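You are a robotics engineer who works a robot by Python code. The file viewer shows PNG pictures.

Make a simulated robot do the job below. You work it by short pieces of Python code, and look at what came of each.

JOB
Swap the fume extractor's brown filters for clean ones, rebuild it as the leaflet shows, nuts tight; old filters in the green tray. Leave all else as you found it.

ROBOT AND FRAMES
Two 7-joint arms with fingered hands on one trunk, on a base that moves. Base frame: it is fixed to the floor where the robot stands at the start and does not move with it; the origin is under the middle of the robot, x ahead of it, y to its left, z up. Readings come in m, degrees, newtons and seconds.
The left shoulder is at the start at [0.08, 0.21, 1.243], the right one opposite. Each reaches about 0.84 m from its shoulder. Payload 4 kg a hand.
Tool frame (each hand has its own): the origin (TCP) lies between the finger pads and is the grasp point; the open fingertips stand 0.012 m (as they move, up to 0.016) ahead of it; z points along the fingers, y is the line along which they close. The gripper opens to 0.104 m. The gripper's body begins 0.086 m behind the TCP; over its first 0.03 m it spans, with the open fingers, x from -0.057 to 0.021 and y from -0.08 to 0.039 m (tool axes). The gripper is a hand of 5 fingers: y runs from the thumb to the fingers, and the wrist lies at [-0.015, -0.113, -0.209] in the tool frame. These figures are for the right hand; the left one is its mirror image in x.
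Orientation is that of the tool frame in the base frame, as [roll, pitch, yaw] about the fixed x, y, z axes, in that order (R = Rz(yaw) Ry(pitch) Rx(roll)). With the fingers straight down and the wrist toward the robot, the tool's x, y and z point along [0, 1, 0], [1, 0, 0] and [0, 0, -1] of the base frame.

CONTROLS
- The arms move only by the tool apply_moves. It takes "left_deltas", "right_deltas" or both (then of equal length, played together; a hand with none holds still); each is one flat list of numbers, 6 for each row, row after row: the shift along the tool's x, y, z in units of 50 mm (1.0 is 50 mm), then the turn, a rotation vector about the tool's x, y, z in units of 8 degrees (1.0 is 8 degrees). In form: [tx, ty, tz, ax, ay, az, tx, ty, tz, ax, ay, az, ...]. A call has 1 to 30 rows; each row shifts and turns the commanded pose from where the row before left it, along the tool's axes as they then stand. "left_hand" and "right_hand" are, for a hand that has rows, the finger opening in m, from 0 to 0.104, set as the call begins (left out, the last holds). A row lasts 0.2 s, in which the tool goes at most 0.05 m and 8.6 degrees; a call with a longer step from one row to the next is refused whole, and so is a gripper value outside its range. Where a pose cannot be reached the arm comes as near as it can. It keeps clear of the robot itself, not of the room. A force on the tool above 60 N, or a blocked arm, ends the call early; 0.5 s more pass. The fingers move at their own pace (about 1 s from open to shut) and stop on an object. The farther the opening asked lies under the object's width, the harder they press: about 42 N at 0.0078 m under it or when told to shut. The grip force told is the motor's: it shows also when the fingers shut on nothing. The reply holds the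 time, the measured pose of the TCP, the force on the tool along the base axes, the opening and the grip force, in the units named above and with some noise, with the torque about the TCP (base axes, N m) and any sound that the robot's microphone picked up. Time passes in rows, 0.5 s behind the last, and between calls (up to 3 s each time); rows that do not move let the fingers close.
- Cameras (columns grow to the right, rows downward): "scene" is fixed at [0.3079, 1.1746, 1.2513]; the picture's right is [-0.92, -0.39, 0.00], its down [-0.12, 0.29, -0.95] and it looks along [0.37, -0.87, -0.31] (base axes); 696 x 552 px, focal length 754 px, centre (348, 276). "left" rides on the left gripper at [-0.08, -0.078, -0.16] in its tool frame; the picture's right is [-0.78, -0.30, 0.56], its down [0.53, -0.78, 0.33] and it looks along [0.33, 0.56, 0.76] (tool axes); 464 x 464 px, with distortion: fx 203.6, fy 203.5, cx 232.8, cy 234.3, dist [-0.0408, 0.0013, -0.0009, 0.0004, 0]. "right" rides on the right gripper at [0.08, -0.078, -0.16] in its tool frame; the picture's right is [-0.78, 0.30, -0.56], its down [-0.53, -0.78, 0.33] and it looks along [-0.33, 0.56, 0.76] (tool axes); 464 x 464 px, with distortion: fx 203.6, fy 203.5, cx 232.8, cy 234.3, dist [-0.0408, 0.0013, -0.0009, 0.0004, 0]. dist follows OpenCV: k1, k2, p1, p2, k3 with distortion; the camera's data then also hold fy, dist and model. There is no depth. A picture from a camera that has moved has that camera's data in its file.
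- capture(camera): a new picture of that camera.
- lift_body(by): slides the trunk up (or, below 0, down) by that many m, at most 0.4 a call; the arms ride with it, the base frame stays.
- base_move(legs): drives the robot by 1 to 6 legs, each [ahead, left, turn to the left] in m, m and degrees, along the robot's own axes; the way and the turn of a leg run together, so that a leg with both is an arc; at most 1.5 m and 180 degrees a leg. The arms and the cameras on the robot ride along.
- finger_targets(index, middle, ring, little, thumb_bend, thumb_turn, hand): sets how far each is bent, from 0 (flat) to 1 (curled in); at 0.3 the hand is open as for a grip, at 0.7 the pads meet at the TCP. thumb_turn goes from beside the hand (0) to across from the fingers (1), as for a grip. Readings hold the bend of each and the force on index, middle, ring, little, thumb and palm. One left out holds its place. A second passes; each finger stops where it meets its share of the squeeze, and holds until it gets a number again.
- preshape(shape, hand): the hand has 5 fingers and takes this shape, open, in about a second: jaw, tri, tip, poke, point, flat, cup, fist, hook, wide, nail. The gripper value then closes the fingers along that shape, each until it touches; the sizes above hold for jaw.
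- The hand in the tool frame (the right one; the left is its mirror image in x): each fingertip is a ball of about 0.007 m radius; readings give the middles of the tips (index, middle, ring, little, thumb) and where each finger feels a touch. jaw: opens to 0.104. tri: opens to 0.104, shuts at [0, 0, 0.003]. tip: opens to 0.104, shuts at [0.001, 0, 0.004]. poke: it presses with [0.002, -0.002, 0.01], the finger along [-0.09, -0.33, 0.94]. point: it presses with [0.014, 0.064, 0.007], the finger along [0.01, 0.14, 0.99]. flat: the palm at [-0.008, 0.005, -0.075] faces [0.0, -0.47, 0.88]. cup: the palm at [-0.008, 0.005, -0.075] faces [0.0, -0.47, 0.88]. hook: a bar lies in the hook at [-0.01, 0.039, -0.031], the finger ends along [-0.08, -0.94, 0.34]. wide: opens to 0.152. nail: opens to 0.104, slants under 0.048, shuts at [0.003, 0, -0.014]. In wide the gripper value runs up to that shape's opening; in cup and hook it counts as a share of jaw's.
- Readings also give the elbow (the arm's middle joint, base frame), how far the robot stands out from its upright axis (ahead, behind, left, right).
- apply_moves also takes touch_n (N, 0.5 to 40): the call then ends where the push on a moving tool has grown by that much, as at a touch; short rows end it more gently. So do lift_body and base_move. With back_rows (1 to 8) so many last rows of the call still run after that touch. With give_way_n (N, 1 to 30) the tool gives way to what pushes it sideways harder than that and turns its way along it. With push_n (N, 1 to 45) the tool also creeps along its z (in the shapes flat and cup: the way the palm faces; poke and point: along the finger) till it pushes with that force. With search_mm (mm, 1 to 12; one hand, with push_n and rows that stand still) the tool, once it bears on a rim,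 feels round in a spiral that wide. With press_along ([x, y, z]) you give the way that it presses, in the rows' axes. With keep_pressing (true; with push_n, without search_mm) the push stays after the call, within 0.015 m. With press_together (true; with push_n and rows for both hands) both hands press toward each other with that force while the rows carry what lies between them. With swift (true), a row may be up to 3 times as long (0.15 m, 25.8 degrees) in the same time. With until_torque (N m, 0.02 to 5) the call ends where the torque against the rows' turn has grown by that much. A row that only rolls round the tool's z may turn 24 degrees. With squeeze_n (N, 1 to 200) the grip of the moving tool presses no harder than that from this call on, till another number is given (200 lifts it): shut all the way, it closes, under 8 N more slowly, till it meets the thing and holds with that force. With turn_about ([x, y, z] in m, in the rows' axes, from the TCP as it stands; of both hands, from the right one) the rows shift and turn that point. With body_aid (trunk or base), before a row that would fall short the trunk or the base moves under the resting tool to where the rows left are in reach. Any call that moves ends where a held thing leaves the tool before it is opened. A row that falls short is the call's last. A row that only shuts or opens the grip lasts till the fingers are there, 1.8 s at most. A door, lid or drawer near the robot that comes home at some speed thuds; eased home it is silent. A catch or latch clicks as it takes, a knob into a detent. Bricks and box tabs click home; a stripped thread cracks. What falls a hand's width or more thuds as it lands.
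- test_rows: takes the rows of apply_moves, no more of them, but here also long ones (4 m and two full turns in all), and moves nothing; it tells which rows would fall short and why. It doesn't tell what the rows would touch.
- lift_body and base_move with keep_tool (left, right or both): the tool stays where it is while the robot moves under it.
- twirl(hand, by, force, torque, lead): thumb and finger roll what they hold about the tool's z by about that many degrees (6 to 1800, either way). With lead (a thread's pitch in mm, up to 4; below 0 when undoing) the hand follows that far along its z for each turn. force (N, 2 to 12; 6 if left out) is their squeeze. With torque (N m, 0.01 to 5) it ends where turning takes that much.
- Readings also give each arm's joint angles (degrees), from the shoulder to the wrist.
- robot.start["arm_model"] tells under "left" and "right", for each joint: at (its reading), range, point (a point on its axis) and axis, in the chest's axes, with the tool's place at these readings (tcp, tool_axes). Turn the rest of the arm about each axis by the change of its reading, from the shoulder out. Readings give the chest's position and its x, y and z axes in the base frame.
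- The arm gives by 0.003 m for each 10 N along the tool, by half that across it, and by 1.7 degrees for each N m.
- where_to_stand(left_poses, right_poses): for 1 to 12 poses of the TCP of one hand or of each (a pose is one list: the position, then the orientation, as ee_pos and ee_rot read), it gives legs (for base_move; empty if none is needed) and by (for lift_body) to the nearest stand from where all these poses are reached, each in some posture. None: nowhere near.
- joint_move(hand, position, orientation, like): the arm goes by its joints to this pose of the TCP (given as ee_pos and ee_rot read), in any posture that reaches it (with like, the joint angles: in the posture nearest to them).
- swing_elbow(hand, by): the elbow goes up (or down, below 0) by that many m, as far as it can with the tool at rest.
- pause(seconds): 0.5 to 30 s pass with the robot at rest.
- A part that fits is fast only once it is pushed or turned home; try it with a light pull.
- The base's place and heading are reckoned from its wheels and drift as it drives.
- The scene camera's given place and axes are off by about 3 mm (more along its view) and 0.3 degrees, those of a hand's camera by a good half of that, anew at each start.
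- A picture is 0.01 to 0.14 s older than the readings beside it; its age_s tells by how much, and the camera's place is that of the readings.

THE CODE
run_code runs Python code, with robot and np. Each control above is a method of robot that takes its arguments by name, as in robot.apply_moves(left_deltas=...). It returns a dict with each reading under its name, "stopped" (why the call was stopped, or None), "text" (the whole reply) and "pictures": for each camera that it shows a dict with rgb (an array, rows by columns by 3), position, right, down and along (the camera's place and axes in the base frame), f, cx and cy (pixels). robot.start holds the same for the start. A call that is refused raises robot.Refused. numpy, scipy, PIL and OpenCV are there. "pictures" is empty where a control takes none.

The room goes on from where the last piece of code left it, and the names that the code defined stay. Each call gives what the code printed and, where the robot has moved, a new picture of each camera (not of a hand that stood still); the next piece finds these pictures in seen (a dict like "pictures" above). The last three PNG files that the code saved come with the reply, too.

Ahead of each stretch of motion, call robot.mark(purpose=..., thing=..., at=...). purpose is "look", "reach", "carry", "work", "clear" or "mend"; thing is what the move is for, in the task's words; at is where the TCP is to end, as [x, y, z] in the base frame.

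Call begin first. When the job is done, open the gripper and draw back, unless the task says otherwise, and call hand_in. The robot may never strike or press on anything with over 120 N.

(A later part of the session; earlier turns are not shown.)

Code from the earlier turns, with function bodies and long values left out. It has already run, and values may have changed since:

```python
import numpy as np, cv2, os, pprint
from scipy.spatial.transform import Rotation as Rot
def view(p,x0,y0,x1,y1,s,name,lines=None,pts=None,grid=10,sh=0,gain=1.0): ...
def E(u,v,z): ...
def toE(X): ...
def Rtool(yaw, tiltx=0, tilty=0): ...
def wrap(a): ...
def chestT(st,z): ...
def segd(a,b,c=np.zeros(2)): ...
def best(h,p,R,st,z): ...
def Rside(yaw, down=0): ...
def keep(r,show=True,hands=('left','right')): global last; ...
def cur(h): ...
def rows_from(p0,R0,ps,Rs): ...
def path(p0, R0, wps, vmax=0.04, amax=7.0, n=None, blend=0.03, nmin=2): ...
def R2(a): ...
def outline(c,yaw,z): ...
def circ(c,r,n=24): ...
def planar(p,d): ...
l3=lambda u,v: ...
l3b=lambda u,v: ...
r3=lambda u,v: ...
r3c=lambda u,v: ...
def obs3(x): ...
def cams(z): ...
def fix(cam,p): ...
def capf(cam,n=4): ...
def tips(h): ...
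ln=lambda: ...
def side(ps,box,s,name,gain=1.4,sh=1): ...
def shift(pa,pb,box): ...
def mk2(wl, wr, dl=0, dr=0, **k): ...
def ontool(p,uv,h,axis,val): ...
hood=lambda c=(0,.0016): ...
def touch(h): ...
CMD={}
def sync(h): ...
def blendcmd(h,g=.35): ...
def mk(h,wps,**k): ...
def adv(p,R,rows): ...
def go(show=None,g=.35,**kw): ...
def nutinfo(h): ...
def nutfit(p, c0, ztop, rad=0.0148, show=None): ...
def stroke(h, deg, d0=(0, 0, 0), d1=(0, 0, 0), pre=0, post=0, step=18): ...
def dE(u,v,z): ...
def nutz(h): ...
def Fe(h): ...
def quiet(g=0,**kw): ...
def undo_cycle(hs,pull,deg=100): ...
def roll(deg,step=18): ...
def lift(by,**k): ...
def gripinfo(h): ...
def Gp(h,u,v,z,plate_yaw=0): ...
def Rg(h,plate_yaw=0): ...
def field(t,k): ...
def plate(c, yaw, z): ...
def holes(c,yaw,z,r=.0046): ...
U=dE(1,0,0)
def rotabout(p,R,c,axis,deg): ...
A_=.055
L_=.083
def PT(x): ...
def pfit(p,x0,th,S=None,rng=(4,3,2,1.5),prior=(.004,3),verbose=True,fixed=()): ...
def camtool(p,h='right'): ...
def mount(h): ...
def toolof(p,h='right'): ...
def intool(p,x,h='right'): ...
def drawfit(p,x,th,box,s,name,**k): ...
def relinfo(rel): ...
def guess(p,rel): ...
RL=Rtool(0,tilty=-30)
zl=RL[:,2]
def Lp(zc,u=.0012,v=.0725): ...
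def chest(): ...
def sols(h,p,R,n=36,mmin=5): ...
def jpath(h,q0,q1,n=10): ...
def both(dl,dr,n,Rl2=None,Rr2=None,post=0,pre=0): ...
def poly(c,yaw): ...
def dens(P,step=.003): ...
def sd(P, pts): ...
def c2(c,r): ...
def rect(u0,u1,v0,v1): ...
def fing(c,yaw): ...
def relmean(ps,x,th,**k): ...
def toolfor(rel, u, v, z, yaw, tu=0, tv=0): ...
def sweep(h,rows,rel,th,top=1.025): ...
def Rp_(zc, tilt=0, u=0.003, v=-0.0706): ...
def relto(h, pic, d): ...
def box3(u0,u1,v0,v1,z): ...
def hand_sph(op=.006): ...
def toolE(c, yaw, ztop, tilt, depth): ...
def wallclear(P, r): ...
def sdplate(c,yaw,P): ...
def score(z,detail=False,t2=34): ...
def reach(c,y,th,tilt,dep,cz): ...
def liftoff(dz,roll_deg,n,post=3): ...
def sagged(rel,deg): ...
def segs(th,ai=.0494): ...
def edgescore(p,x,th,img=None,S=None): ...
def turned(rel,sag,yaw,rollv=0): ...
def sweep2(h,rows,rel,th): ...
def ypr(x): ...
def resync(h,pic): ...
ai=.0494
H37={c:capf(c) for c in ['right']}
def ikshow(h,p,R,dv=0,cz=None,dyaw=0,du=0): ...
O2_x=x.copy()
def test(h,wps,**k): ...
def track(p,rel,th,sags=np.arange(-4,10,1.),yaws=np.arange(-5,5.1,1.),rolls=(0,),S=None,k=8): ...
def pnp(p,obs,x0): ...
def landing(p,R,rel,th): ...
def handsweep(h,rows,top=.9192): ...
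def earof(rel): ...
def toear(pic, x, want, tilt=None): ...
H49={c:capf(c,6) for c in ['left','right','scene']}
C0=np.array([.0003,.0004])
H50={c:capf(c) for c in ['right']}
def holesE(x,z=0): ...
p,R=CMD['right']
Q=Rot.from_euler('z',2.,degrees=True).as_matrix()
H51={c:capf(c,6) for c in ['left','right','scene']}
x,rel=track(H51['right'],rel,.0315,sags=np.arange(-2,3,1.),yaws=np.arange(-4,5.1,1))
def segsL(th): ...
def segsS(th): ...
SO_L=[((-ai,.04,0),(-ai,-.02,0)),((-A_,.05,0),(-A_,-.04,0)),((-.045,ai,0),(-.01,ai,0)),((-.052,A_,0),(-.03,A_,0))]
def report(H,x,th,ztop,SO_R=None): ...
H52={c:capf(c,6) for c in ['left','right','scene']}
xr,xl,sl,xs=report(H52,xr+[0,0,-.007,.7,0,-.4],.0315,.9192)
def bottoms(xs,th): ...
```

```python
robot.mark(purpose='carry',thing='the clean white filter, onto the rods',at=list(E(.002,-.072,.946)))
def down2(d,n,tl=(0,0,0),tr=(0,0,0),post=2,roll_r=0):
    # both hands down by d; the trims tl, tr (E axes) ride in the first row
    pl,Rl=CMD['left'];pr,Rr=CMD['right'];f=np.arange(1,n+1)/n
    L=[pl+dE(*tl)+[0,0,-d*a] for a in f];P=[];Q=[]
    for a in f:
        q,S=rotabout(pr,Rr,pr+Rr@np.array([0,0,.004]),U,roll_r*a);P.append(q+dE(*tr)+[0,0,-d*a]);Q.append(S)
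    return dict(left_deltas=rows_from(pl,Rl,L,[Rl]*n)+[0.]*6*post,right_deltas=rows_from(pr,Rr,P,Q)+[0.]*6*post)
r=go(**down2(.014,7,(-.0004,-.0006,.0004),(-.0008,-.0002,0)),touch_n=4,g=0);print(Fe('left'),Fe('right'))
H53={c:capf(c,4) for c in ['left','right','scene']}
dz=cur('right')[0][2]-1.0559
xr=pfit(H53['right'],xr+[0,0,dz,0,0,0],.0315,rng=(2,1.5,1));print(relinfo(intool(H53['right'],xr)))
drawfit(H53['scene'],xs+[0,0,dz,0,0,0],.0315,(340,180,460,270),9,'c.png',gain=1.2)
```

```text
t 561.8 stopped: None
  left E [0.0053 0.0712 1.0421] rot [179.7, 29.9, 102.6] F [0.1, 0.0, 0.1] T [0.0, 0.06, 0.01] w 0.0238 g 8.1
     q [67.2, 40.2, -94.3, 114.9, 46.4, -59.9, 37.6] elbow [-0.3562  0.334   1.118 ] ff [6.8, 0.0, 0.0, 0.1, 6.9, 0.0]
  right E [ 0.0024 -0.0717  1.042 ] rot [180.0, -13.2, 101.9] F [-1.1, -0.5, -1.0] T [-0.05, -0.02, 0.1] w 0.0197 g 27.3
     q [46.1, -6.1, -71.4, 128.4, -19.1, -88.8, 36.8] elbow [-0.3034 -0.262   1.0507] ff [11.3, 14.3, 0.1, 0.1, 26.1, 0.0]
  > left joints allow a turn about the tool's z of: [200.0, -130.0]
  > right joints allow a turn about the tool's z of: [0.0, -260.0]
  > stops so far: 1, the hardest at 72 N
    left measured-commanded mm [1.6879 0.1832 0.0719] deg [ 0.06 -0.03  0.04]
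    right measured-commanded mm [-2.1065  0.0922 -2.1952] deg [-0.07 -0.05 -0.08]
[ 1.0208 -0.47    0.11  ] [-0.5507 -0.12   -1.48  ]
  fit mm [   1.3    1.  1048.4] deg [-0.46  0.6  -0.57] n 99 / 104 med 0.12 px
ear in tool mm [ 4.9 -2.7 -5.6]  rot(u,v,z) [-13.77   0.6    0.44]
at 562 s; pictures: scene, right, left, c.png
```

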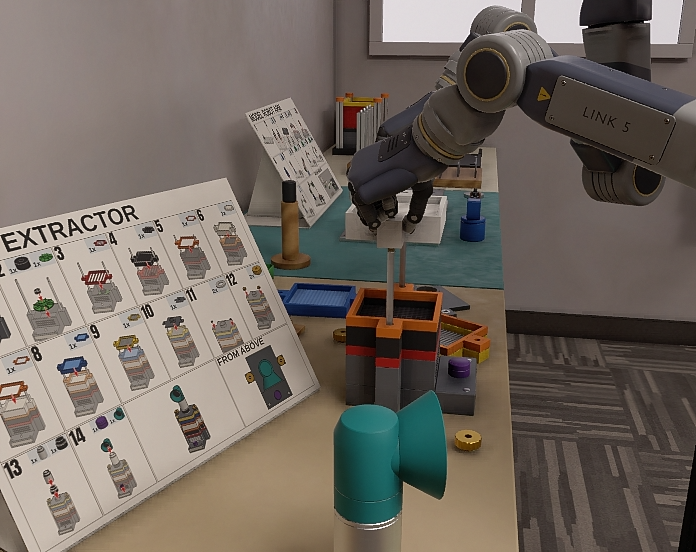

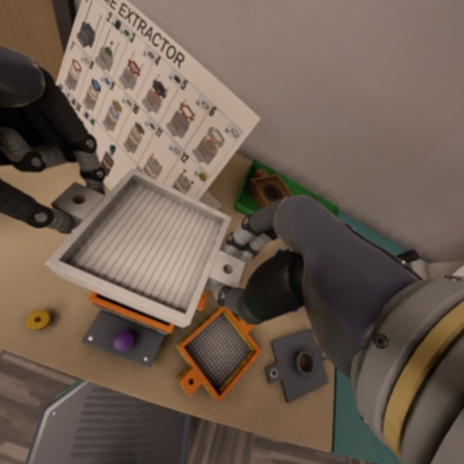

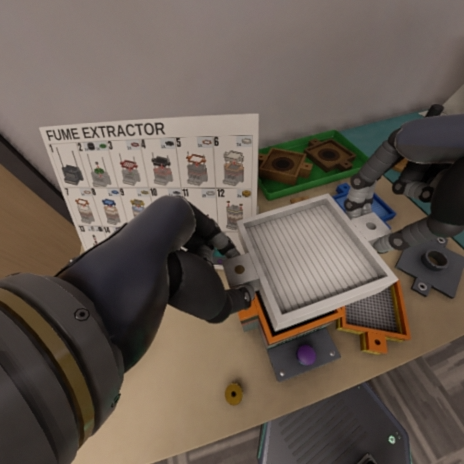

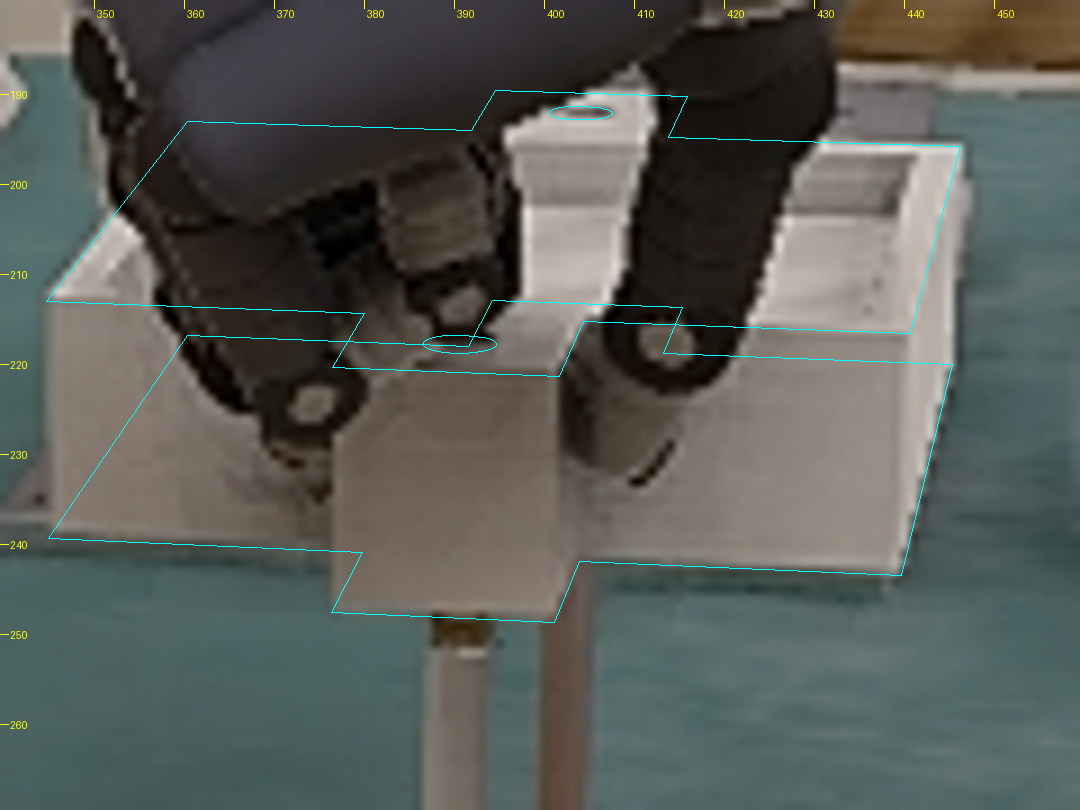

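```python
r=go(**down2(.016,5,(-.0005,0,.0003),(0,0,0),post=0,roll_r=9),squeeze_n=9,touch_n=6,g=0);print(Fe('left'),Fe('right'))
if not r['stopped']:
    lift(-.083,touch_n=5)
H54={c:capf(c,4) for c in ['left','right','scene']}
gripinfo('right');gripinfo('left')
xr=pfit(H54['right'],(0,0,cur('right')[0][2]+.0055,0,0,0),.0315,rng=(3,2,1.5,1));print(relinfo(intool(H54['right'],xr)))
drawfit(H54['scene'],np.array([0,0,.9505,0,0,0]),.0315,(330,230,460,350),8,'c.png',gain=1.2)
```

```text
t 563.4 stopped: stopped in row 5 (right hand): the force on the tool changed by as much as was asked; the commanded pose now lies on the row's line, as far along as the tool got
  left E [0.0044 0.0727 1.0315] rot [179.8, 29.9, 102.8] F [1.6, -0.1, 0.5] T [-0.01, -0.03, 0.02] w 0.0247 g 9.0
     q [69.1, 39.1, -96.6, 113.9, 45.7, -58.3, 36.1] elbow [-0.3628  0.3316  1.1148] ff [8.4, 0.1, 0.0, 0.0, 7.9, 0.1]
  right E [ 0.0025 -0.073   1.0336] rot [179.6, -20.6, 102.0] F [1.1, 1.1, -0.4] T [-0.04, -0.04, 0.05] w 0.0221 g 10.1
     q [44.3, -18.7, -57.3, 129.5, -13.3, -76.2, 25.7] elbow [-0.3617 -0.2303  1.0677] ff [3.0, 6.2, 0.0, 0.1, 8.7, 0.1]
  > left joints allow a turn about the tool's z of: [200.0, -130.0]
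  > right joints allow a turn about the tool's z of: [100.0, -260.0]
  > stops so far: 1, the hardest at 72 N
  > stopped in row 5 (right hand): the force on the tool changed by as much as was asked; the commanded pose now lies on the row's line, as far along as the tool got
[ 1.0208 -0.47    0.11  ] [-0.5507 -0.12   -1.48  ]
right_touch: [[0.0096, 0.0113, 0.0027], [-0.0092, 0.0115, 0.0032], -, -, [0.0015, -0.0159, 0.0029]]
[[0.0091, 0.0179, 0.0035], [-0.0092, 0.0167, 0.0029], [-0.0248, -0.0057, -0.0647], [-0.0364, -0.0058, -0.0704], [0.0006, -0.0204, 0.0024]]
Fmean E [-0.55 -0.12 -1.48] w 0.0221 g 10.1 [3.0, 6.2, 0.0, 0.1, 8.7, 0.1]
left_touch: [[-0.0004, 0.012, 0.004], -, -, -, [-0.0001, -0.0161, 0.0021]]
[[0.0005, 0.0159, 0.004], [0.0084, -0.0031, -0.0574], [0.0247, -0.004, -0.065], [0.0375, -0.0059, -0.0691], [-0.0006, -0.0219, 0.0016]]
Fmean E [ 1.02 -0.47  0.11] w 0.0247 g 9.0 [8.4, 0.1, 0.0, 0.0, 7.9, 0.1]
  fit mm [  -0.5    1.4 1038.7] deg [-1.24  0.25 -0.22] n 100 / 104 med 0.13 px
ear in tool mm [ 7.1 -3.6 -4.5]  rot(u,v,z) [-21.6    0.54   0.68]
at 563 s; pictures: scene, right, left, c.png
```

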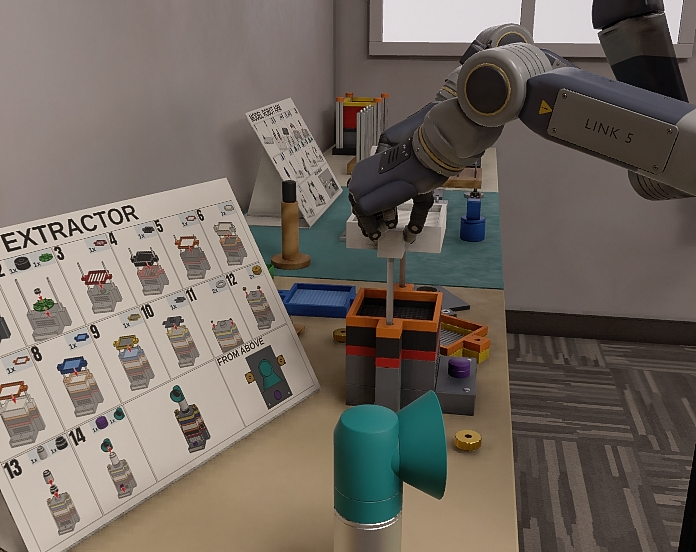

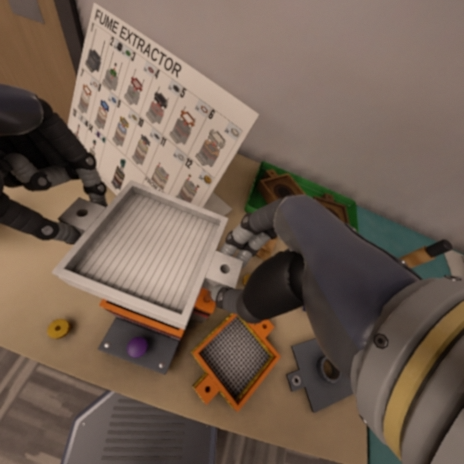

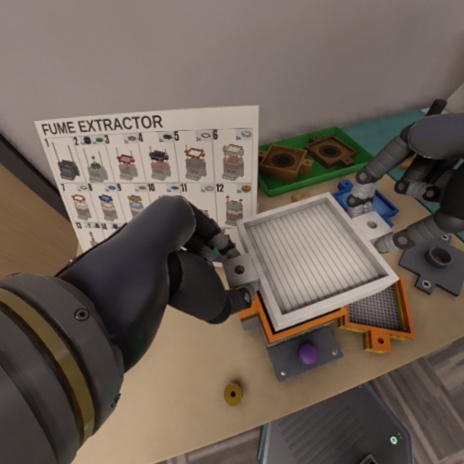

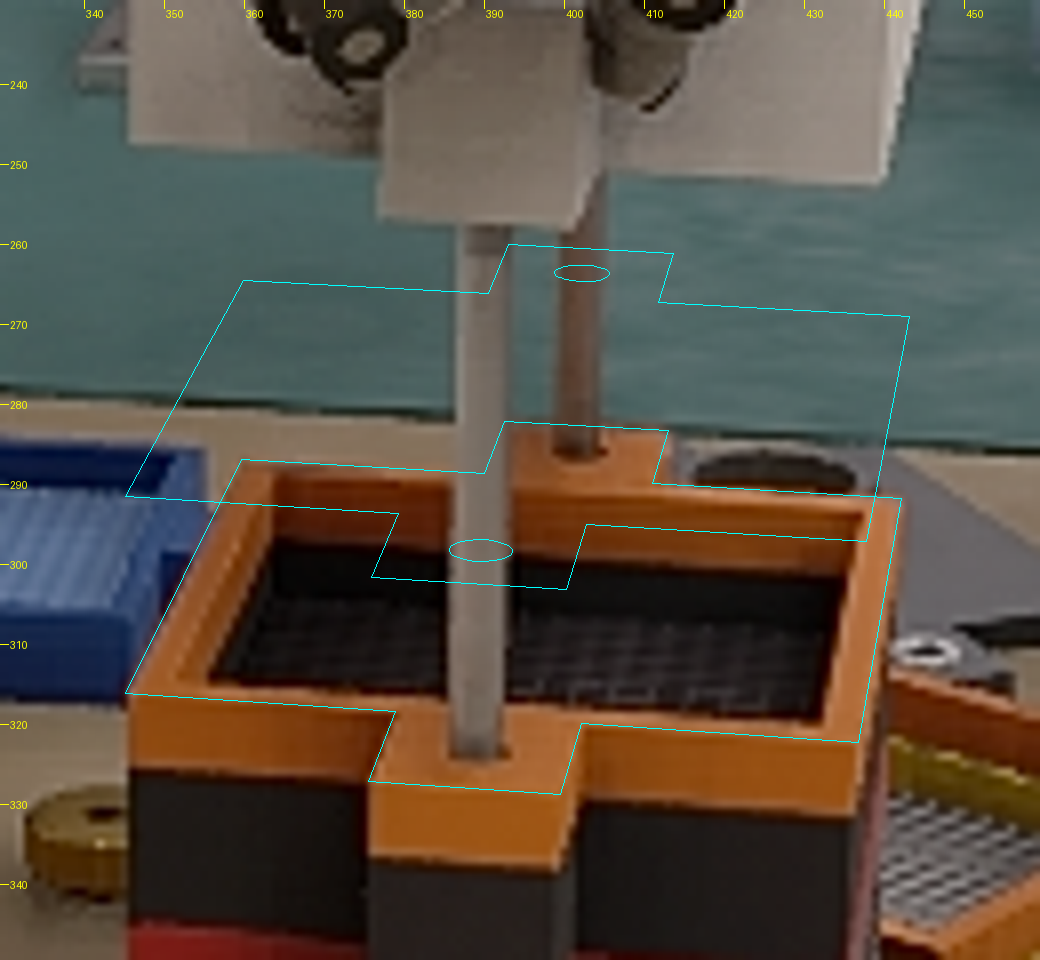

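```python
r=go(**down2(.0,1,(.0008,0,0.0003),(.0007,.0003,0),post=4),g=0);print(Fe('left'),Fe('right'))
H55={c:capf(c,6) for c in ['right','scene']}
xr=pfit(H55['right'],xr,.0315,rng=(2,1.5,1));print(relinfo(intool(H55['right'],xr)))
xs=pfit(H55['scene'],xr,.0315,S=segsS(.0315),fixed=(1,5),rng=(2.5,1.5,1),prior=(.004,.5));print(bottoms(xs,.0315))
view(H49['scene'],380,228,412,262,25,'a.png',grid=5)
```

```text
t 564.5 stopped: None
  left E [0.0052 0.072  1.0313] rot [179.8, 29.9, 102.8] F [-0.2, 0.1, -0.8] T [-0.04, 0.01, -0.03] w 0.0247 g 9.3
     q [68.6, 39.2, -96.1, 113.8, 45.8, -58.4, 36.2] elbow [-0.358   0.3305  1.1152] ff [8.2, 0.0, 0.0, 0.1, 8.1, 0.0]
  right E [ 0.0045 -0.0728  1.0332] rot [179.7, -21.0, 102.2] F [-0.3, -2.1, -0.5] T [0.0, -0.03, 0.09] w 0.0221 g 9.2
     q [44.6, -18.5, -56.9, 129.3, -12.4, -76.1, 25.5] elbow [-0.3594 -0.2287  1.0673] ff [2.8, 5.6, 0.0, 0.1, 8.9, 0.0]
  > left joints allow a turn about the tool's z of: [200.0, -130.0]
  > right joints allow a turn about the tool's z of: [100.0, -260.0]
  > stops so far: 1, the hardest at 72 N
    left measured-commanded mm [-0.0345 -0.6885 -0.5   ] deg [0. 0. 0.]
    right measured-commanded mm [ 1.286  -0.1397 -0.4   ] deg [0.37 0.18 0.24]
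[0.2157 0.6277 0.09  ] [-0.2949 -0.7942 -0.73  ]
  fit mm [   0.8    2.1 1039.2] deg [-0.75  0.42 -0.09] n 99 / 104 med 0.12 px
ear in tool mm [ 7.  -3.5 -4.3]  rot(u,v,z) [-21.5    0.54   0.65]
  fit mm [   0.4    2.1 1038.1] deg [-0.61  0.03 -0.09] n 80 / 82 med 0.13 px
[[0.5, 70.8, 1005.9], [0.3, -67.2, 1007.4]]
at 565 s; pictures: scene, a.png
```

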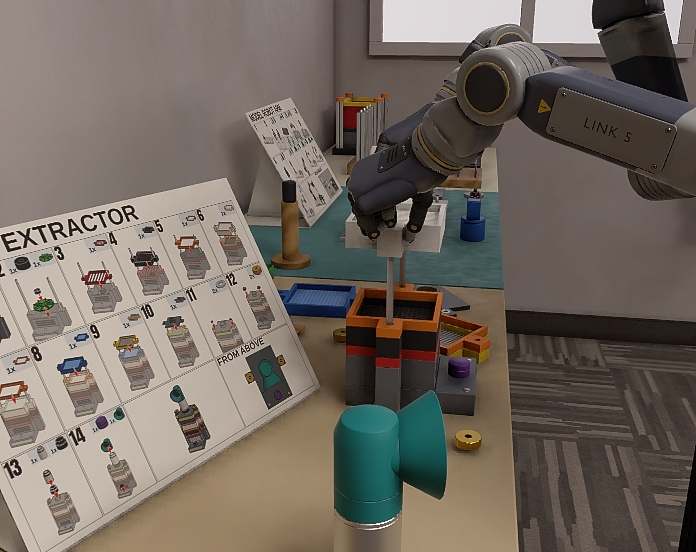

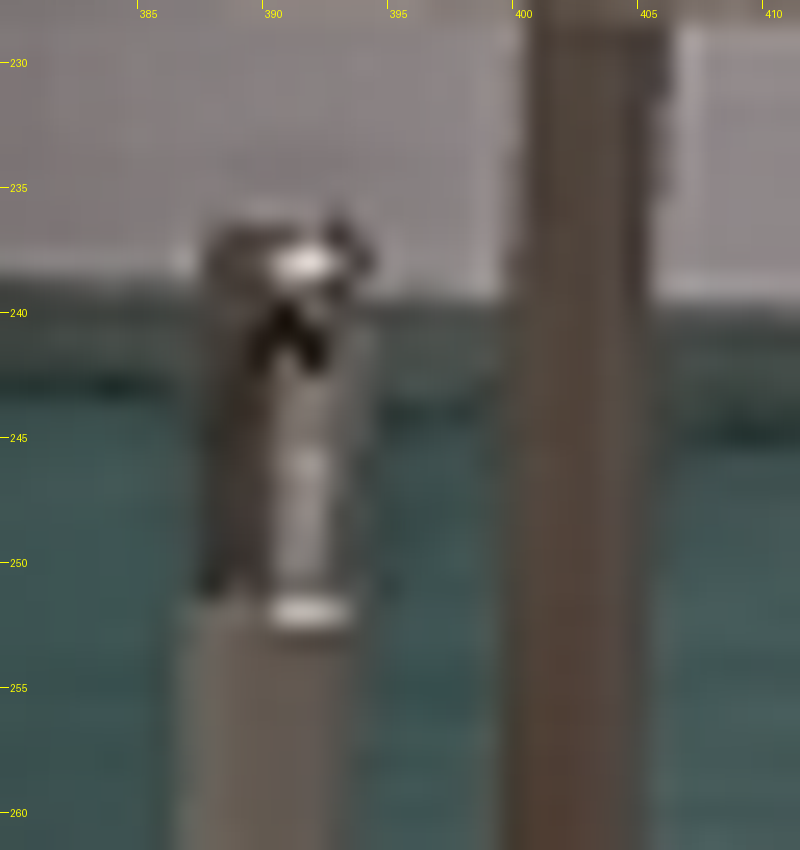

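```python
lift(-.090,touch_n=5)
H56={c:capf(c,4) for c in ['left','right','scene']}
gripinfo('right');gripinfo('left')
xr=pfit(H56['right'],(0,0,cur('right')[0][2]+.0055,0,0,0),.0315,rng=(3,2,1.5,1));print(relinfo(intool(H56['right'],xr)))
drawfit(H56['scene'],np.array([0,0,.9505,0,0,0]),.0315,(330,230,460,350),8,'c.png',gain=1.2)
```

```text
t 570.9 stopped: the force on the tool changed by as much as was asked; the commanded pose is now the measured one
  left E [0.0067 0.0726 0.9439] rot [179.7, 30.1, 102.7] F [-1.0, -1.2, -0.5] T [-0.02, 0.01, 0.01] w 0.0244 g 8.6
     q [68.4, 39.1, -95.7, 113.8, 46.0, -58.5, 36.2] elbow [-0.358   0.3298  1.0293] ff [6.2, 0.0, 0.0, 0.0, 7.1, 0.0]
  right E [ 0.0046 -0.0735  0.9444] rot [179.7, -21.0, 102.2] F [0.2, 0.3, 1.3] T [-0.01, -0.03, 0.03] w 0.0214 g 9.3
     q [44.8, -18.2, -57.1, 129.5, -12.1, -76.6, 25.5] elbow [-0.3569 -0.2278  0.9738] ff [2.6, 5.4, 0.0, 0.0, 8.3, 0.0]
  > stops so far: 1, the hardest at 72 N
  > stopped: the force on the tool changed by as much as was asked; the commanded pose is now the measured one
chest 1.3468 -> 1.2567
right_touch: [[0.0089, 0.0119, 0.0029], [-0.0088, 0.0116, 0.0033], -, -, [0.0011, -0.0161, 0.0031]]
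[[0.0082, 0.0159, 0.003], [-0.0094, 0.0161, 0.0028], [-0.0252, -0.0044, -0.0658], [-0.0362, -0.0063, -0.0696], [0.0008, -0.0197, 0.0031]]
Fmean E [-0.29 -0.79 -0.73] w 0.0214 g 9.3 [2.6, 5.4, 0.0, 0.0, 8.3, 0.0]
left_touch: [[-0.0009, 0.0123, 0.0034], -, -, -, [-0.0011, -0.0164, 0.0016]]
[[-0.0008, 0.015, 0.0044], [0.0084, -0.0031, -0.0574], [0.0249, -0.0039, -0.0661], [0.0375, -0.0059, -0.0691], [-0.001, -0.0199, 0.0019]]
Fmean E [0.22 0.63 0.09] w 0.0244 g 8.6 [6.2, 0.0, 0.0, 0.0, 7.1, 0.0]
  fit mm [  1.5   0.7 951. ] deg [-0.09  0.33 -0.17] n 102 / 104 med 0.13 px
ear in tool mm [ 6.9 -3.2 -5. ]  rot(u,v,z) [-20.88   0.58   0.6 ]
at 571 s; pictures: scene, right, left, c.png
```

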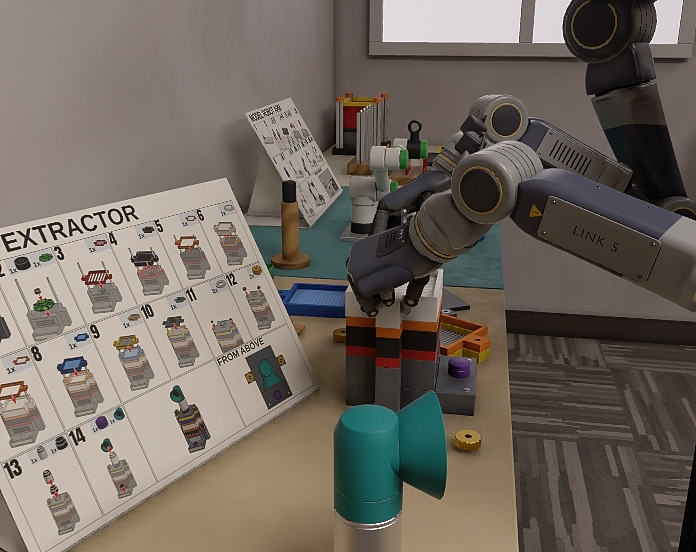

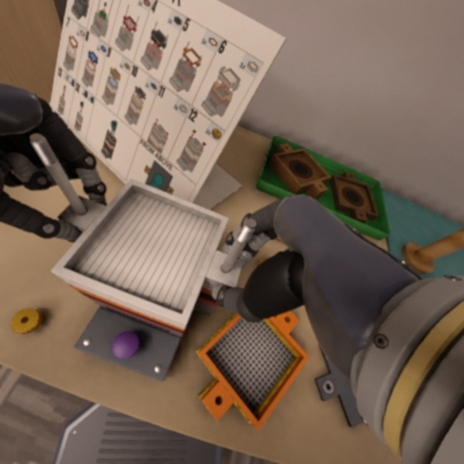

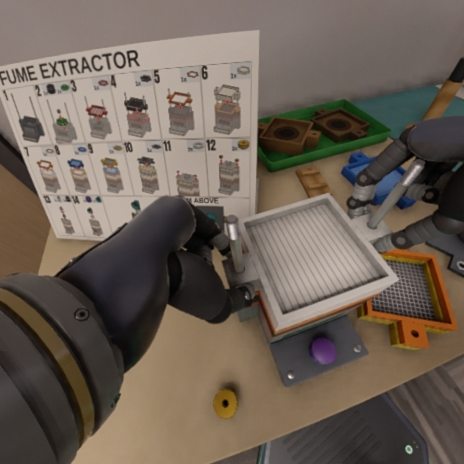

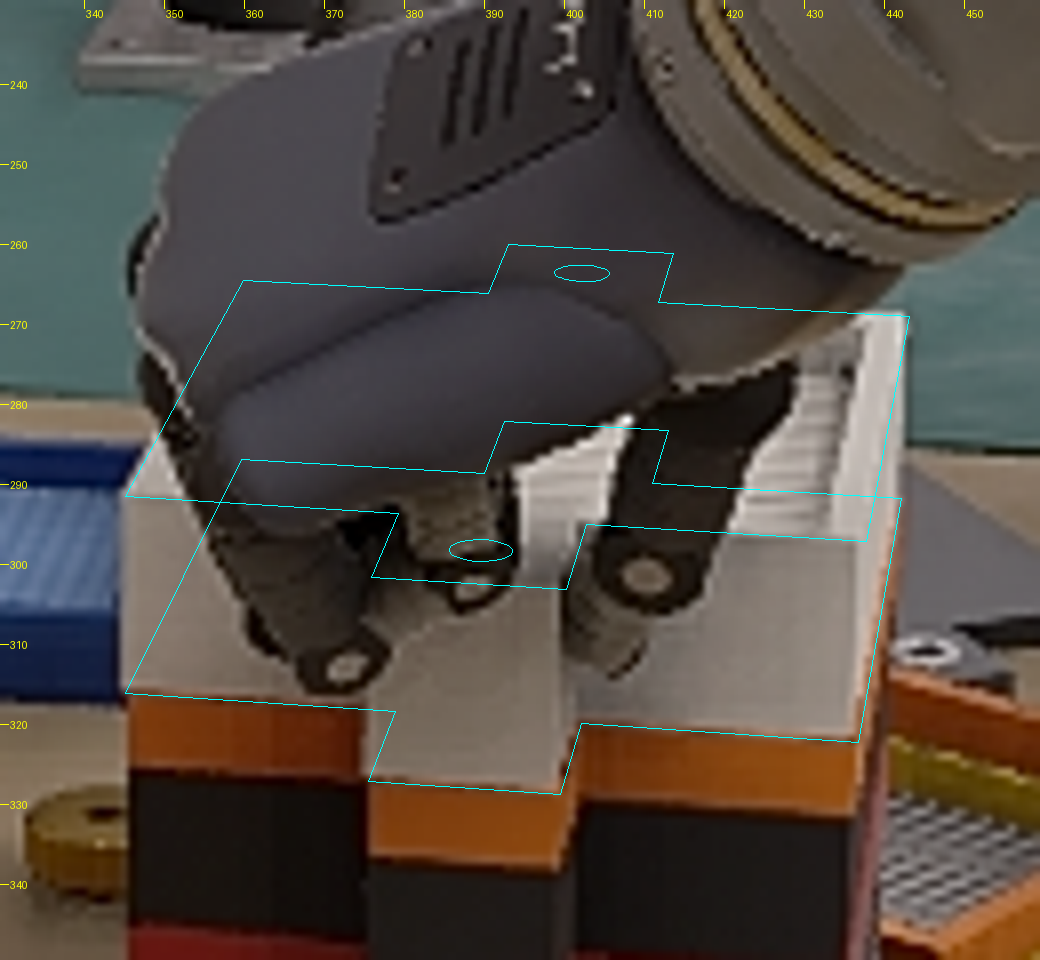

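```python
resync('right',H56['right']);resync('left',H56['left'])
OG=toear(H37['right'],O2_x,(.0032,-.0023,-.0024),3);print(toE(OG[0]))
p,R=CMD['right']
wr=[(p+dE(0,-.045,.004),R),(E(.018,-.175,.905),Rtool(40,tilty=9)),(OG[0]+[0,0,.028],OG[1])]
rr=[0.]*12+mk('right',wr,vmax=.035,amax=7,blend=.02);handsweep('right',rr,.9505)
t=robot.test_rows(right_deltas=rr)['text'];print(len(rr)//6,t)
robot.mark(purpose='reach',thing='the orange spacer, by its ear',at=list(OG[0]))
if t.startswith('every'):
    r=go(left_deltas=[0.]*len(rr),right_deltas=rr,right_hand=.045,left_hand=.052,g=.7)
    H57={c:capf(c) for c in ['left','right','scene']}
    x=pfit(H57['right'],O2_x,.0128,rng=(4,3,2,1.2));print(relinfo(intool(H57['right'],x)))
    drawfit(H57['right'],x,.0128,(20,130,300,400),3.6,'a.png',gain=1.2)
```

```text
[ 0.021  -0.1913  0.827 ]
0 [ 0.004 -0.073  0.944] rod 0.014 stack 0.002
1 [ 0.004 -0.073  0.944] rod 0.014 stack 0.002
2 [ 0.004 -0.083  0.945] rod 0.017 stack 0.003
3 [ 0.005 -0.111  0.947] rod 0.034 stack 0.019
4 [ 0.006 -0.126  0.942] rod 0.045 stack 0.030
5 [ 0.009 -0.136  0.935] rod 0.051 stack 0.036
6 [ 0.011 -0.145  0.928] rod 0.057 stack 0.042
7 [ 0.013 -0.154  0.921] rod 0.062 stack 0.046
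8 [ 0.015 -0.164  0.914] rod 0.066 stack 0.051
9 [ 0.017 -0.173  0.906] rod 0.069 stack 0.053
10 [ 0.019 -0.179  0.892] rod 0.069 stack 0.054
11 [ 0.02  -0.185  0.875] rod 0.069 stack 0.054
12 [ 0.021 -0.19   0.86 ] rod 0.070 stack 0.056
13 [ 0.021 -0.191  0.855] rod 0.070 stack 0.056
14 every row is in reach
right fingertips at the last pose, as now bent (base frame): [[0.655, 0.156, 0.853], [0.672, 0.15, 0.852], [0.684, 0.125, 0.92], [0.694, 0.12, 0.923], [0.651, 0.119, 0.852]]
t 575.1 stopped: None
  left E [0.0068 0.0724 0.9438] rot [179.5, 30.1, 102.5] F [-0.5, -0.4, 0.2] T [0.01, 0.01, -0.02] w 0.0518 g 0.1
     q [68.6, 39.1, -95.9, 114.0, 45.9, -58.5, 36.2] elbow [-0.3568  0.3303  1.0282] ff [0.0, 0.0, 0.0, 0.1, 0.0, 0.0]
  right E [ 0.0211 -0.1926  0.8544] rot [179.8, -3.2, 162.4] F [-0.1, -0.7, 0.2] T [-0.02, 0.01, 0.01] w 0.0452 g 0.1
     q [48.0, -3.3, -24.1, 109.3, 34.3, -93.4, -62.1] elbow [-0.2927 -0.2554  0.9608] ff [0.0, 0.0, 0.1, 0.0, 0.0, 0.1]
  > left joints allow a turn about the tool's z of: [200.0, -130.0]
  > right joints allow a turn about the tool's z of: [150.0, -180.0]
  > stops so far: 1, the hardest at 72 N
    left measured-commanded mm [0.6583 0.3323 0.4628] deg [ 0.07 -0.02 -0.07]
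    right measured-commanded mm [ 0.1306 -1.2125 -0.5966] deg [ 0.25  0.13 -0.27]
  fit mm [ -43.5 -157.1  828.1] deg [-0.31  0.4  59.64] n 104 / 104 med 0.12 px
ear in tool mm [ 2.  -1.8 26.7]  rot(u,v,z) [-3.09  0.68  0.14]
at 575 s; pictures: scene, right, left, a.png
```

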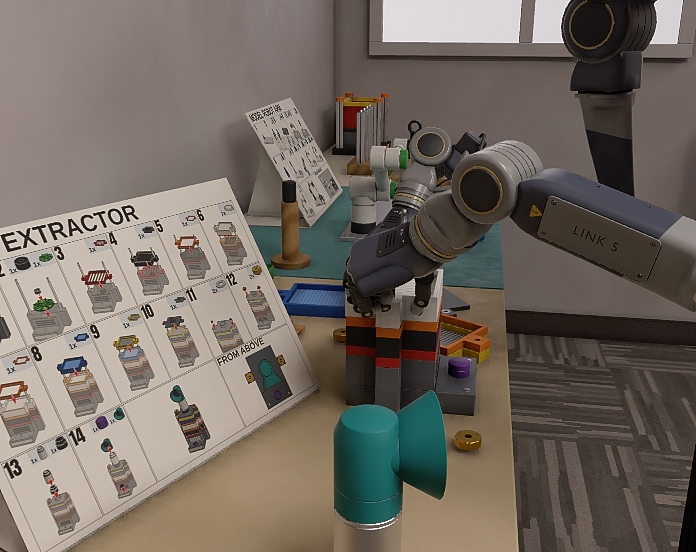

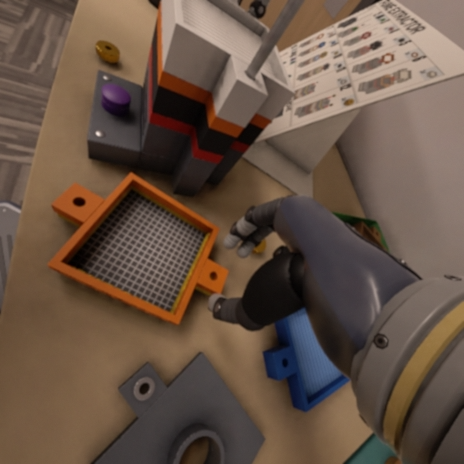

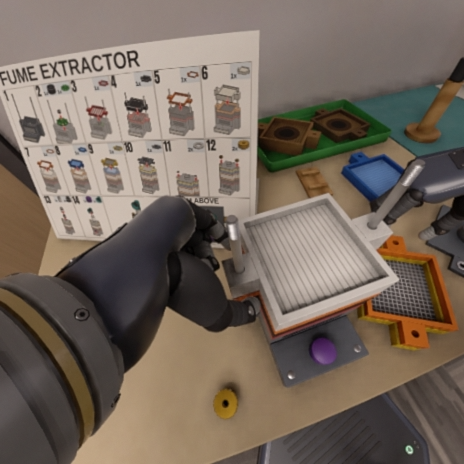

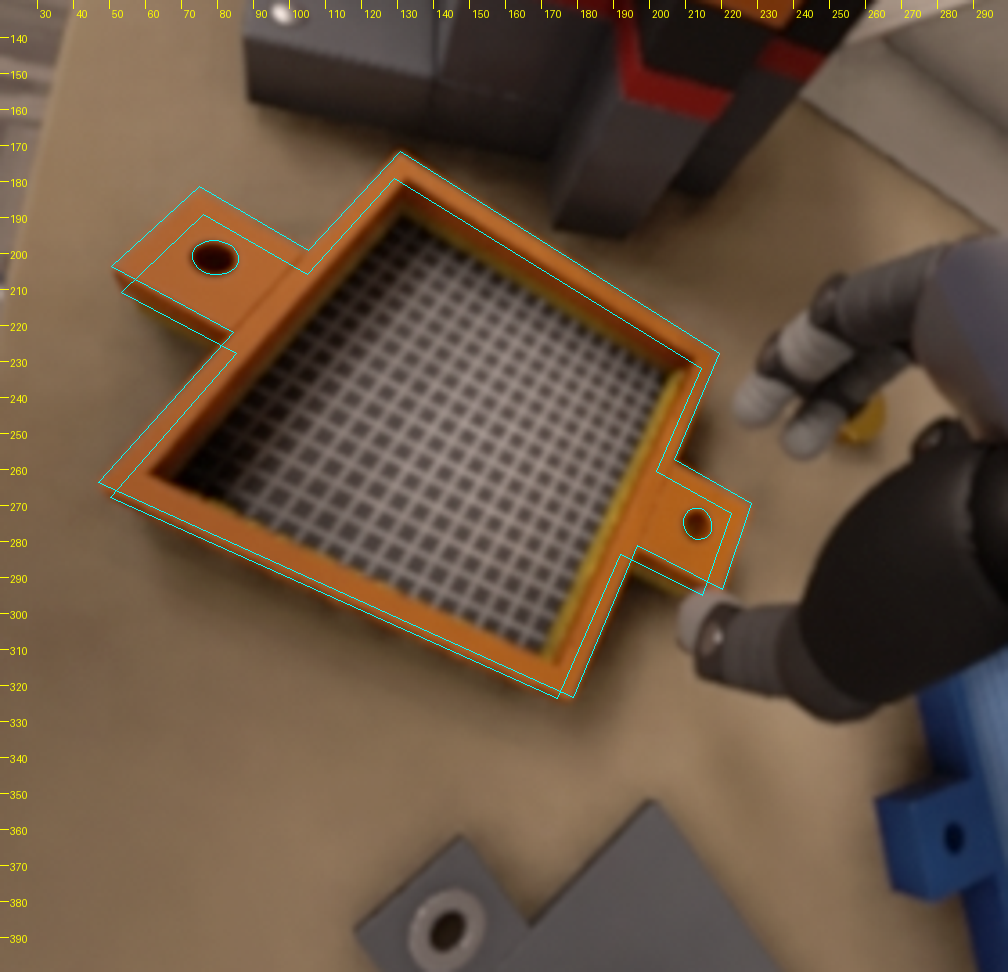

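```python
def pick(pic,x,th,top,sq,tilt=3,ex=.0032):
    resync('right',pic)
    G=toear(pic,x,(ex,-.0022,-top+.001),tilt)
    r=go(right_deltas=mk('right',[(G[0]+[0,0,.014],G[1]),G],vmax=.007,blend=.003),touch_n=5,squeeze_n=sq,g=.3)
    P=capf('right');x=pfit(P,x,th,rng=(2.5,1.5,1));rel=intool(P,x);print(relinfo(rel));e=earof(rel)
    if r['stopped'] or not(.0018<e[0]<.0046 and abs(e[2]+top)<.0016): print('NOT CLOSED');return P,x,rel,False
    go(right_deltas=[0.]*24,right_hand=0.,g=.1);gripinfo('right')
    P=capf('right');x=pfit(P,x,th,rng=(2.5,1.5,1));rel=intool(P,x);print(relinfo(rel));return P,x,rel,True
P58,x,rel,ok=pick(H57['right'],x,.0128,.0022,19)
drawfit(P58,x,.0128,(20,130,300,400),3.6,'a.png',gain=1.2)
```

```text
t 576.8 stopped: None
  right E [ 0.0198 -0.1913  0.8266] rot [-179.7, -2.9, 162.7] F [0.2, 0.6, -0.6] T [-0.01, 0.01, -0.01] w 0.0452 g 0.1
     q [47.7, -5.2, -23.6, 105.6, 33.2, -89.3, -66.0] elbow [-0.3031 -0.2512  0.962 ] ff [0.0, 0.0, 0.1, 0.0, 0.0, 0.0]
  > right joints allow a turn about the tool's z of: [60.0, -180.0]
  > stops so far: 1, the hardest at 72 N
    right measured-commanded mm [-0.0667  0.2861 -0.2122] deg [-0.32 -0.01  0.16]
  fit mm [ -43.4 -157.1  828. ] deg [-0.16  0.21 59.52] n 102 / 104 med 0.13 px
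ear in tool mm [ 2.5 -2.1 -0.3]  rot(u,v,z) [-2.86 -0.05 -0.29]
NOT CLOSED
at 577 s; pictures: scene, right, a.png
```

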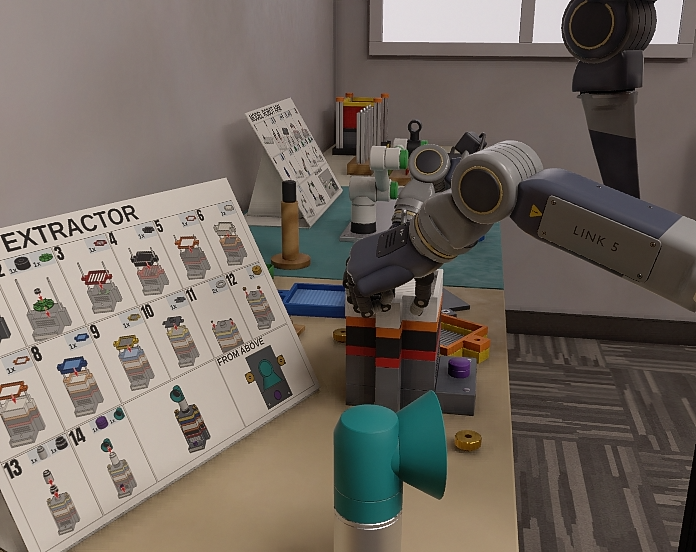

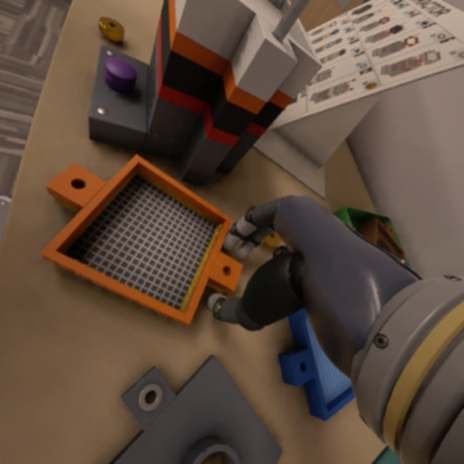

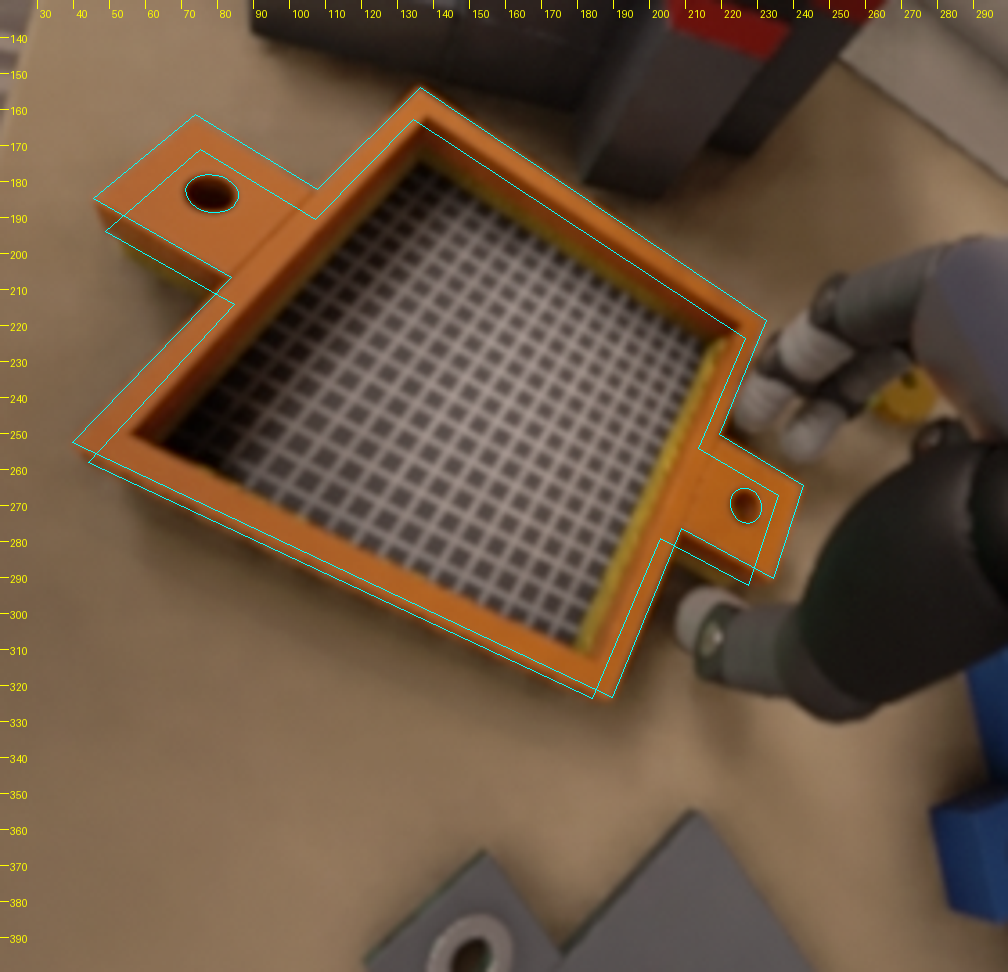

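```python
def closeon(x,th,d):
    p,R=CMD['right']
    go(right_deltas=rows_from(p,R,[p+R@np.array(d)],[R])+[0.]*18,right_hand=0.,g=.1);gripinfo('right')
    P=capf('right');x=pfit(P,x,th,rng=(2.5,1.5,1));rel=intool(P,x);print(relinfo(rel));return P,x,rel
P59,x,rel=closeon(x,.0128,(-.0003,0,.0019))
resync('right',P59);rs=turned(rel,5.5,0)
p,R=CMD['right'];xe=toE(p+R@rel[0]);yaw0=ypr(x)[0]
w1=[toolfor(rs,xe[0],xe[1]-.002,xe[2]+.02,yaw0),toolfor(rs,xe[0],xe[1]-.012,.905,yaw0-4),toolfor(rs,-.038,-.18,.965,40)]
rr=test('right',w1,vmax=.025,amax=5,blend=.01);sweep('right',rr,rs,.0128)
```

```text
t 578.1 stopped: None
  right E [ 0.0209 -0.1917  0.8247] rot [-179.7, -2.9, 162.7] F [-0.8, -0.8, 0.4] T [0.01, 0.0, -0.03] w 0.0244 g 19.5
     q [47.7, -5.0, -23.6, 105.2, 33.3, -89.0, -66.2] elbow [-0.3031 -0.2512  0.962 ] ff [1.3, 1.7, 0.0, 0.0, 3.3, 0.0]
  > right joints allow a turn about the tool's z of: [60.0, -180.0]
  > stops so far: 1, the hardest at 72 N
    right measured-commanded mm [ 0.831  -0.0389 -0.1355] deg [-0.22 -0.    0.11]
right_touch: [[0.0088, 0.0134, 0.0048], [-0.009, 0.0131, 0.0041], -, -, [0.0001, -0.0144, 0.0031]]
[[0.0087, 0.0183, 0.0045], [-0.0091, 0.0192, 0.0044], [-0.0241, -0.0071, -0.0557], [-0.0359, -0.0081, -0.0625], [-0.0001, -0.0207, 0.0027]]
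Fmean E [-0.02 -0.02  0.27] w 0.0244 g 19.5 [1.3, 1.7, 0.0, 0.0, 3.3, 0.0]
  fit mm [ -42.8 -155.5  829. ] deg [-0.17  0.12 59.51] n 104 / 104 med 0.12 px
ear in tool mm [ 3.6 -2.2 -1.6]  rot(u,v,z) [-2.83 -0.11 -0.29]
9 every row is in reach
0 c [-0.043 -0.156  0.828] low 0.809 stack 0.024 step 5
1 c [-0.043 -0.158  0.847] low 0.833 stack 0.026 step 15
2 c [-0.043 -0.161  0.868] low 0.856 stack 0.028 step 21
3 c [-0.043 -0.165  0.89 ] low 0.877 stack 0.031 step 22
4 c [-0.042 -0.169  0.91 ] low 0.897 stack 0.033 step 21
5 c [-0.041 -0.172  0.927] low 0.915 stack 0.032 step 19
6 c [-0.04  -0.176  0.945] low 0.932 stack 0.031 step 19
7 c [-0.039 -0.179  0.96 ] low 0.947 stack 0.028 step 17
8 c [-0.038 -0.18   0.965] low 0.952 stack 0.027 step 6
at 578 s; pictures: scene, right
```

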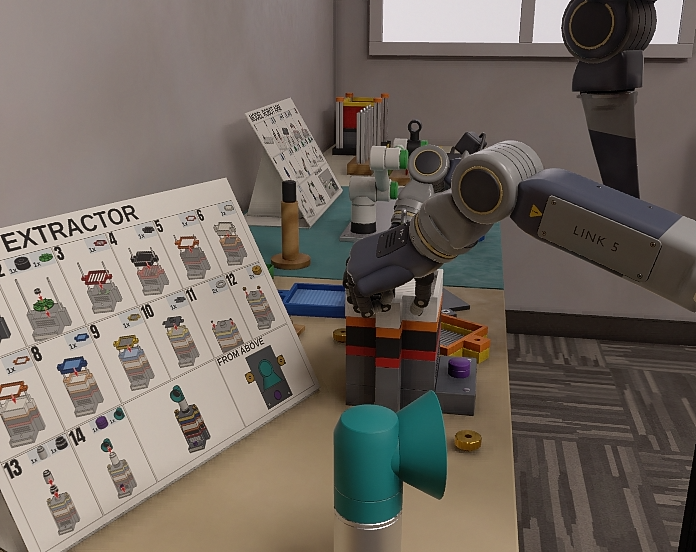

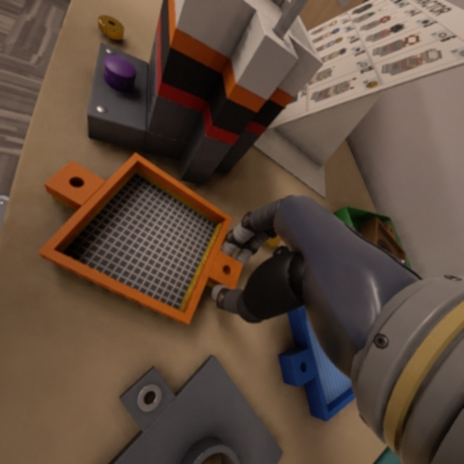

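```python
robot.mark(purpose='carry',thing='the orange spacer',at=list(E(.003,-.071,.961)))
r=go(right_deltas=[0.]*6+rr,g=.4);gripinfo('right')
P60=capf('right');x,rel=track(P60,rel,.0128,sags=np.arange(2,14,1.),yaws=np.arange(-8,7.1,1));print(ypr(x))
if not r['stopped'] and abs(ypr(x)[1])<5:
    lift(.094)
    P61=capf('right');x,rel=track(P61,rel,.0128,sags=np.arange(-2,5,1.),yaws=np.arange(-6,6.1,1));print(ypr(x))
    resync('right',P61);sync('left')
    rr=mk('right',[toolfor(rel,-.015,-.10,1.060,14,1.5),toolfor(rel,C0[0],C0[1],1.058,0,1.5)],vmax=.03,amax=5.5,blend=.04);n=len(rr)//6
    LH=Lp(1.050)-zl*.04;rl=mk('left',[(LH,RL)],n=5);rl+=[0.]*6*(n-5)
    print(n,robot.test_rows(left_deltas=rl,right_deltas=rr)['text']);sweep('right',rr,rel,.0128)
```

```text
t 580.6 stopped: None
  right E [ 0.0123 -0.2348  0.9631] rot [179.8, -8.6, 143.2] F [0.2, -0.3, 0.3] T [-0.04, -0.04, 0.05] w 0.0225 g 19.0
     q [50.6, 6.3, -17.4, 124.5, 40.2, -109.9, -35.1] elbow [-0.2534 -0.2787  0.9579] ff [7.8, 9.8, 0.1, 0.0, 17.6, 0.0]
  > right joints allow a turn about the tool's z of: [70.0, -200.0]
  > stops so far: 1, the hardest at 72 N
    right measured-commanded mm [ 1.5821 -0.1691  0.0409] deg [ 0.38  0.05 -0.04]
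right_touch: [[0.0086, 0.0143, 0.0039], [-0.0083, 0.0139, 0.0032], -, -, [0.0002, -0.0141, 0.0025]]
[[0.0087, 0.0183, 0.0045], [-0.0079, 0.0182, 0.0029], [-0.0249, -0.005, -0.0646], [-0.0363, -0.0061, -0.0705], [-0.0001, -0.0193, 0.0038]]
Fmean E [-0.02 -0.02  0.27] w 0.0225 g 19.0 [7.8, 9.8, 0.1, 0.0, 17.6, 0.0]
  fit mm [ -34.7 -180.7  966.5] deg [ 1.38  0.26 39.79] n 102 / 104 med 0.17 px
  scores [7.07 7.07 6.34 7.07 5.2  5.5  6.34 4.93] ear in tool mm [ 3.9 -0.9 -0.9]  rot(u,v,z) [-7.06 -0.07 -0.38]
[39.79  1.36 -0.22]
t 582.3 stopped: None
  left E [0.0056 0.0714 1.0382] rot [179.5, 30.1, 102.6] F [-0.3, -0.2, 0.1] T [-0.03, 0.02, -0.01] w 0.0518 g 0.1
     q [68.5, 39.1, -95.8, 114.0, 45.9, -58.5, 36.3] elbow [-0.3597  0.3289  1.118 ] ff [0.0, 0.1, 0.0, 0.0, 0.1, 0.0]
  right E [ 0.0113 -0.2354  1.0554] rot [179.8, -8.5, 143.3] F [-0.3, 0.3, 1.0] T [-0.03, -0.03, -0.01] w 0.0225 g 18.8
     q [55.2, 6.3, -22.3, 124.6, 40.5, -109.5, -34.8] elbow [-0.2531 -0.2829  1.0512] ff [7.9, 9.7, 0.0, 0.0, 17.5, 0.0]
  > stops so far: 1, the hardest at 72 N
    left measured-commanded mm [-1.0677 -0.944   0.5388]
    right measured-commanded mm [-0.1291 -0.7776 -1.6755]
chest 1.2566 -> 1.3522
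  fit mm [ -35.4 -180.3 1058.6] deg [ 0.24  0.49 39.59] n 104 / 104 med 0.17 px
  scores [6.6  6.6  6.6  6.01 4.9  5.56 5.55 5.28] ear in tool mm [ 4.2 -1.4 -2. ]  rot(u,v,z) [-7.96  0.4  -0.71]
[39.58  0.38  0.37]
10 every row is in reach
left fingertips at the last pose, as now bent (base frame): [[0.608, 0.418, 1.084], [0.565, 0.442, 1.124], [0.558, 0.459, 1.123], [0.553, 0.472, 1.123], [0.543, 0.404, 1.086]]
right fingertips at the last pose, as now bent (base frame): [[0.63, 0.263, 1.052], [0.633, 0.247, 1.051], [0.616, 0.214, 1.115], [0.618, 0.202, 1.118], [0.595, 0.246, 1.052]]
0 c [-0.035 -0.175  1.059] low 1.045 stack 0.020 step 4
1 c [-0.031 -0.16   1.059] low 1.045 stack 0.003 step 12
2 c [-0.027 -0.143  1.059] low 1.045 stack -0.009 step 13
3 c [-0.023 -0.127  1.059] low 1.045 stack -0.014 step 13
4 c [-0.019 -0.11   1.06 ] low 1.045 stack -0.023 step 15
5 c [-0.014 -0.088  1.06 ] low 1.045 stack -0.037 step 20
6 c [-0.009 -0.062  1.059] low 1.044 stack -0.051 step 25
7 c [-0.005 -0.033  1.059] low 1.044 stack -0.035 step 28
8 c [-0.001 -0.008  1.058] low 1.043 stack -0.009 step 25
9 c [0.    0.    1.058] low 1.043 stack -0.001 step 8
at 582 s; pictures: scene, right, left
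```

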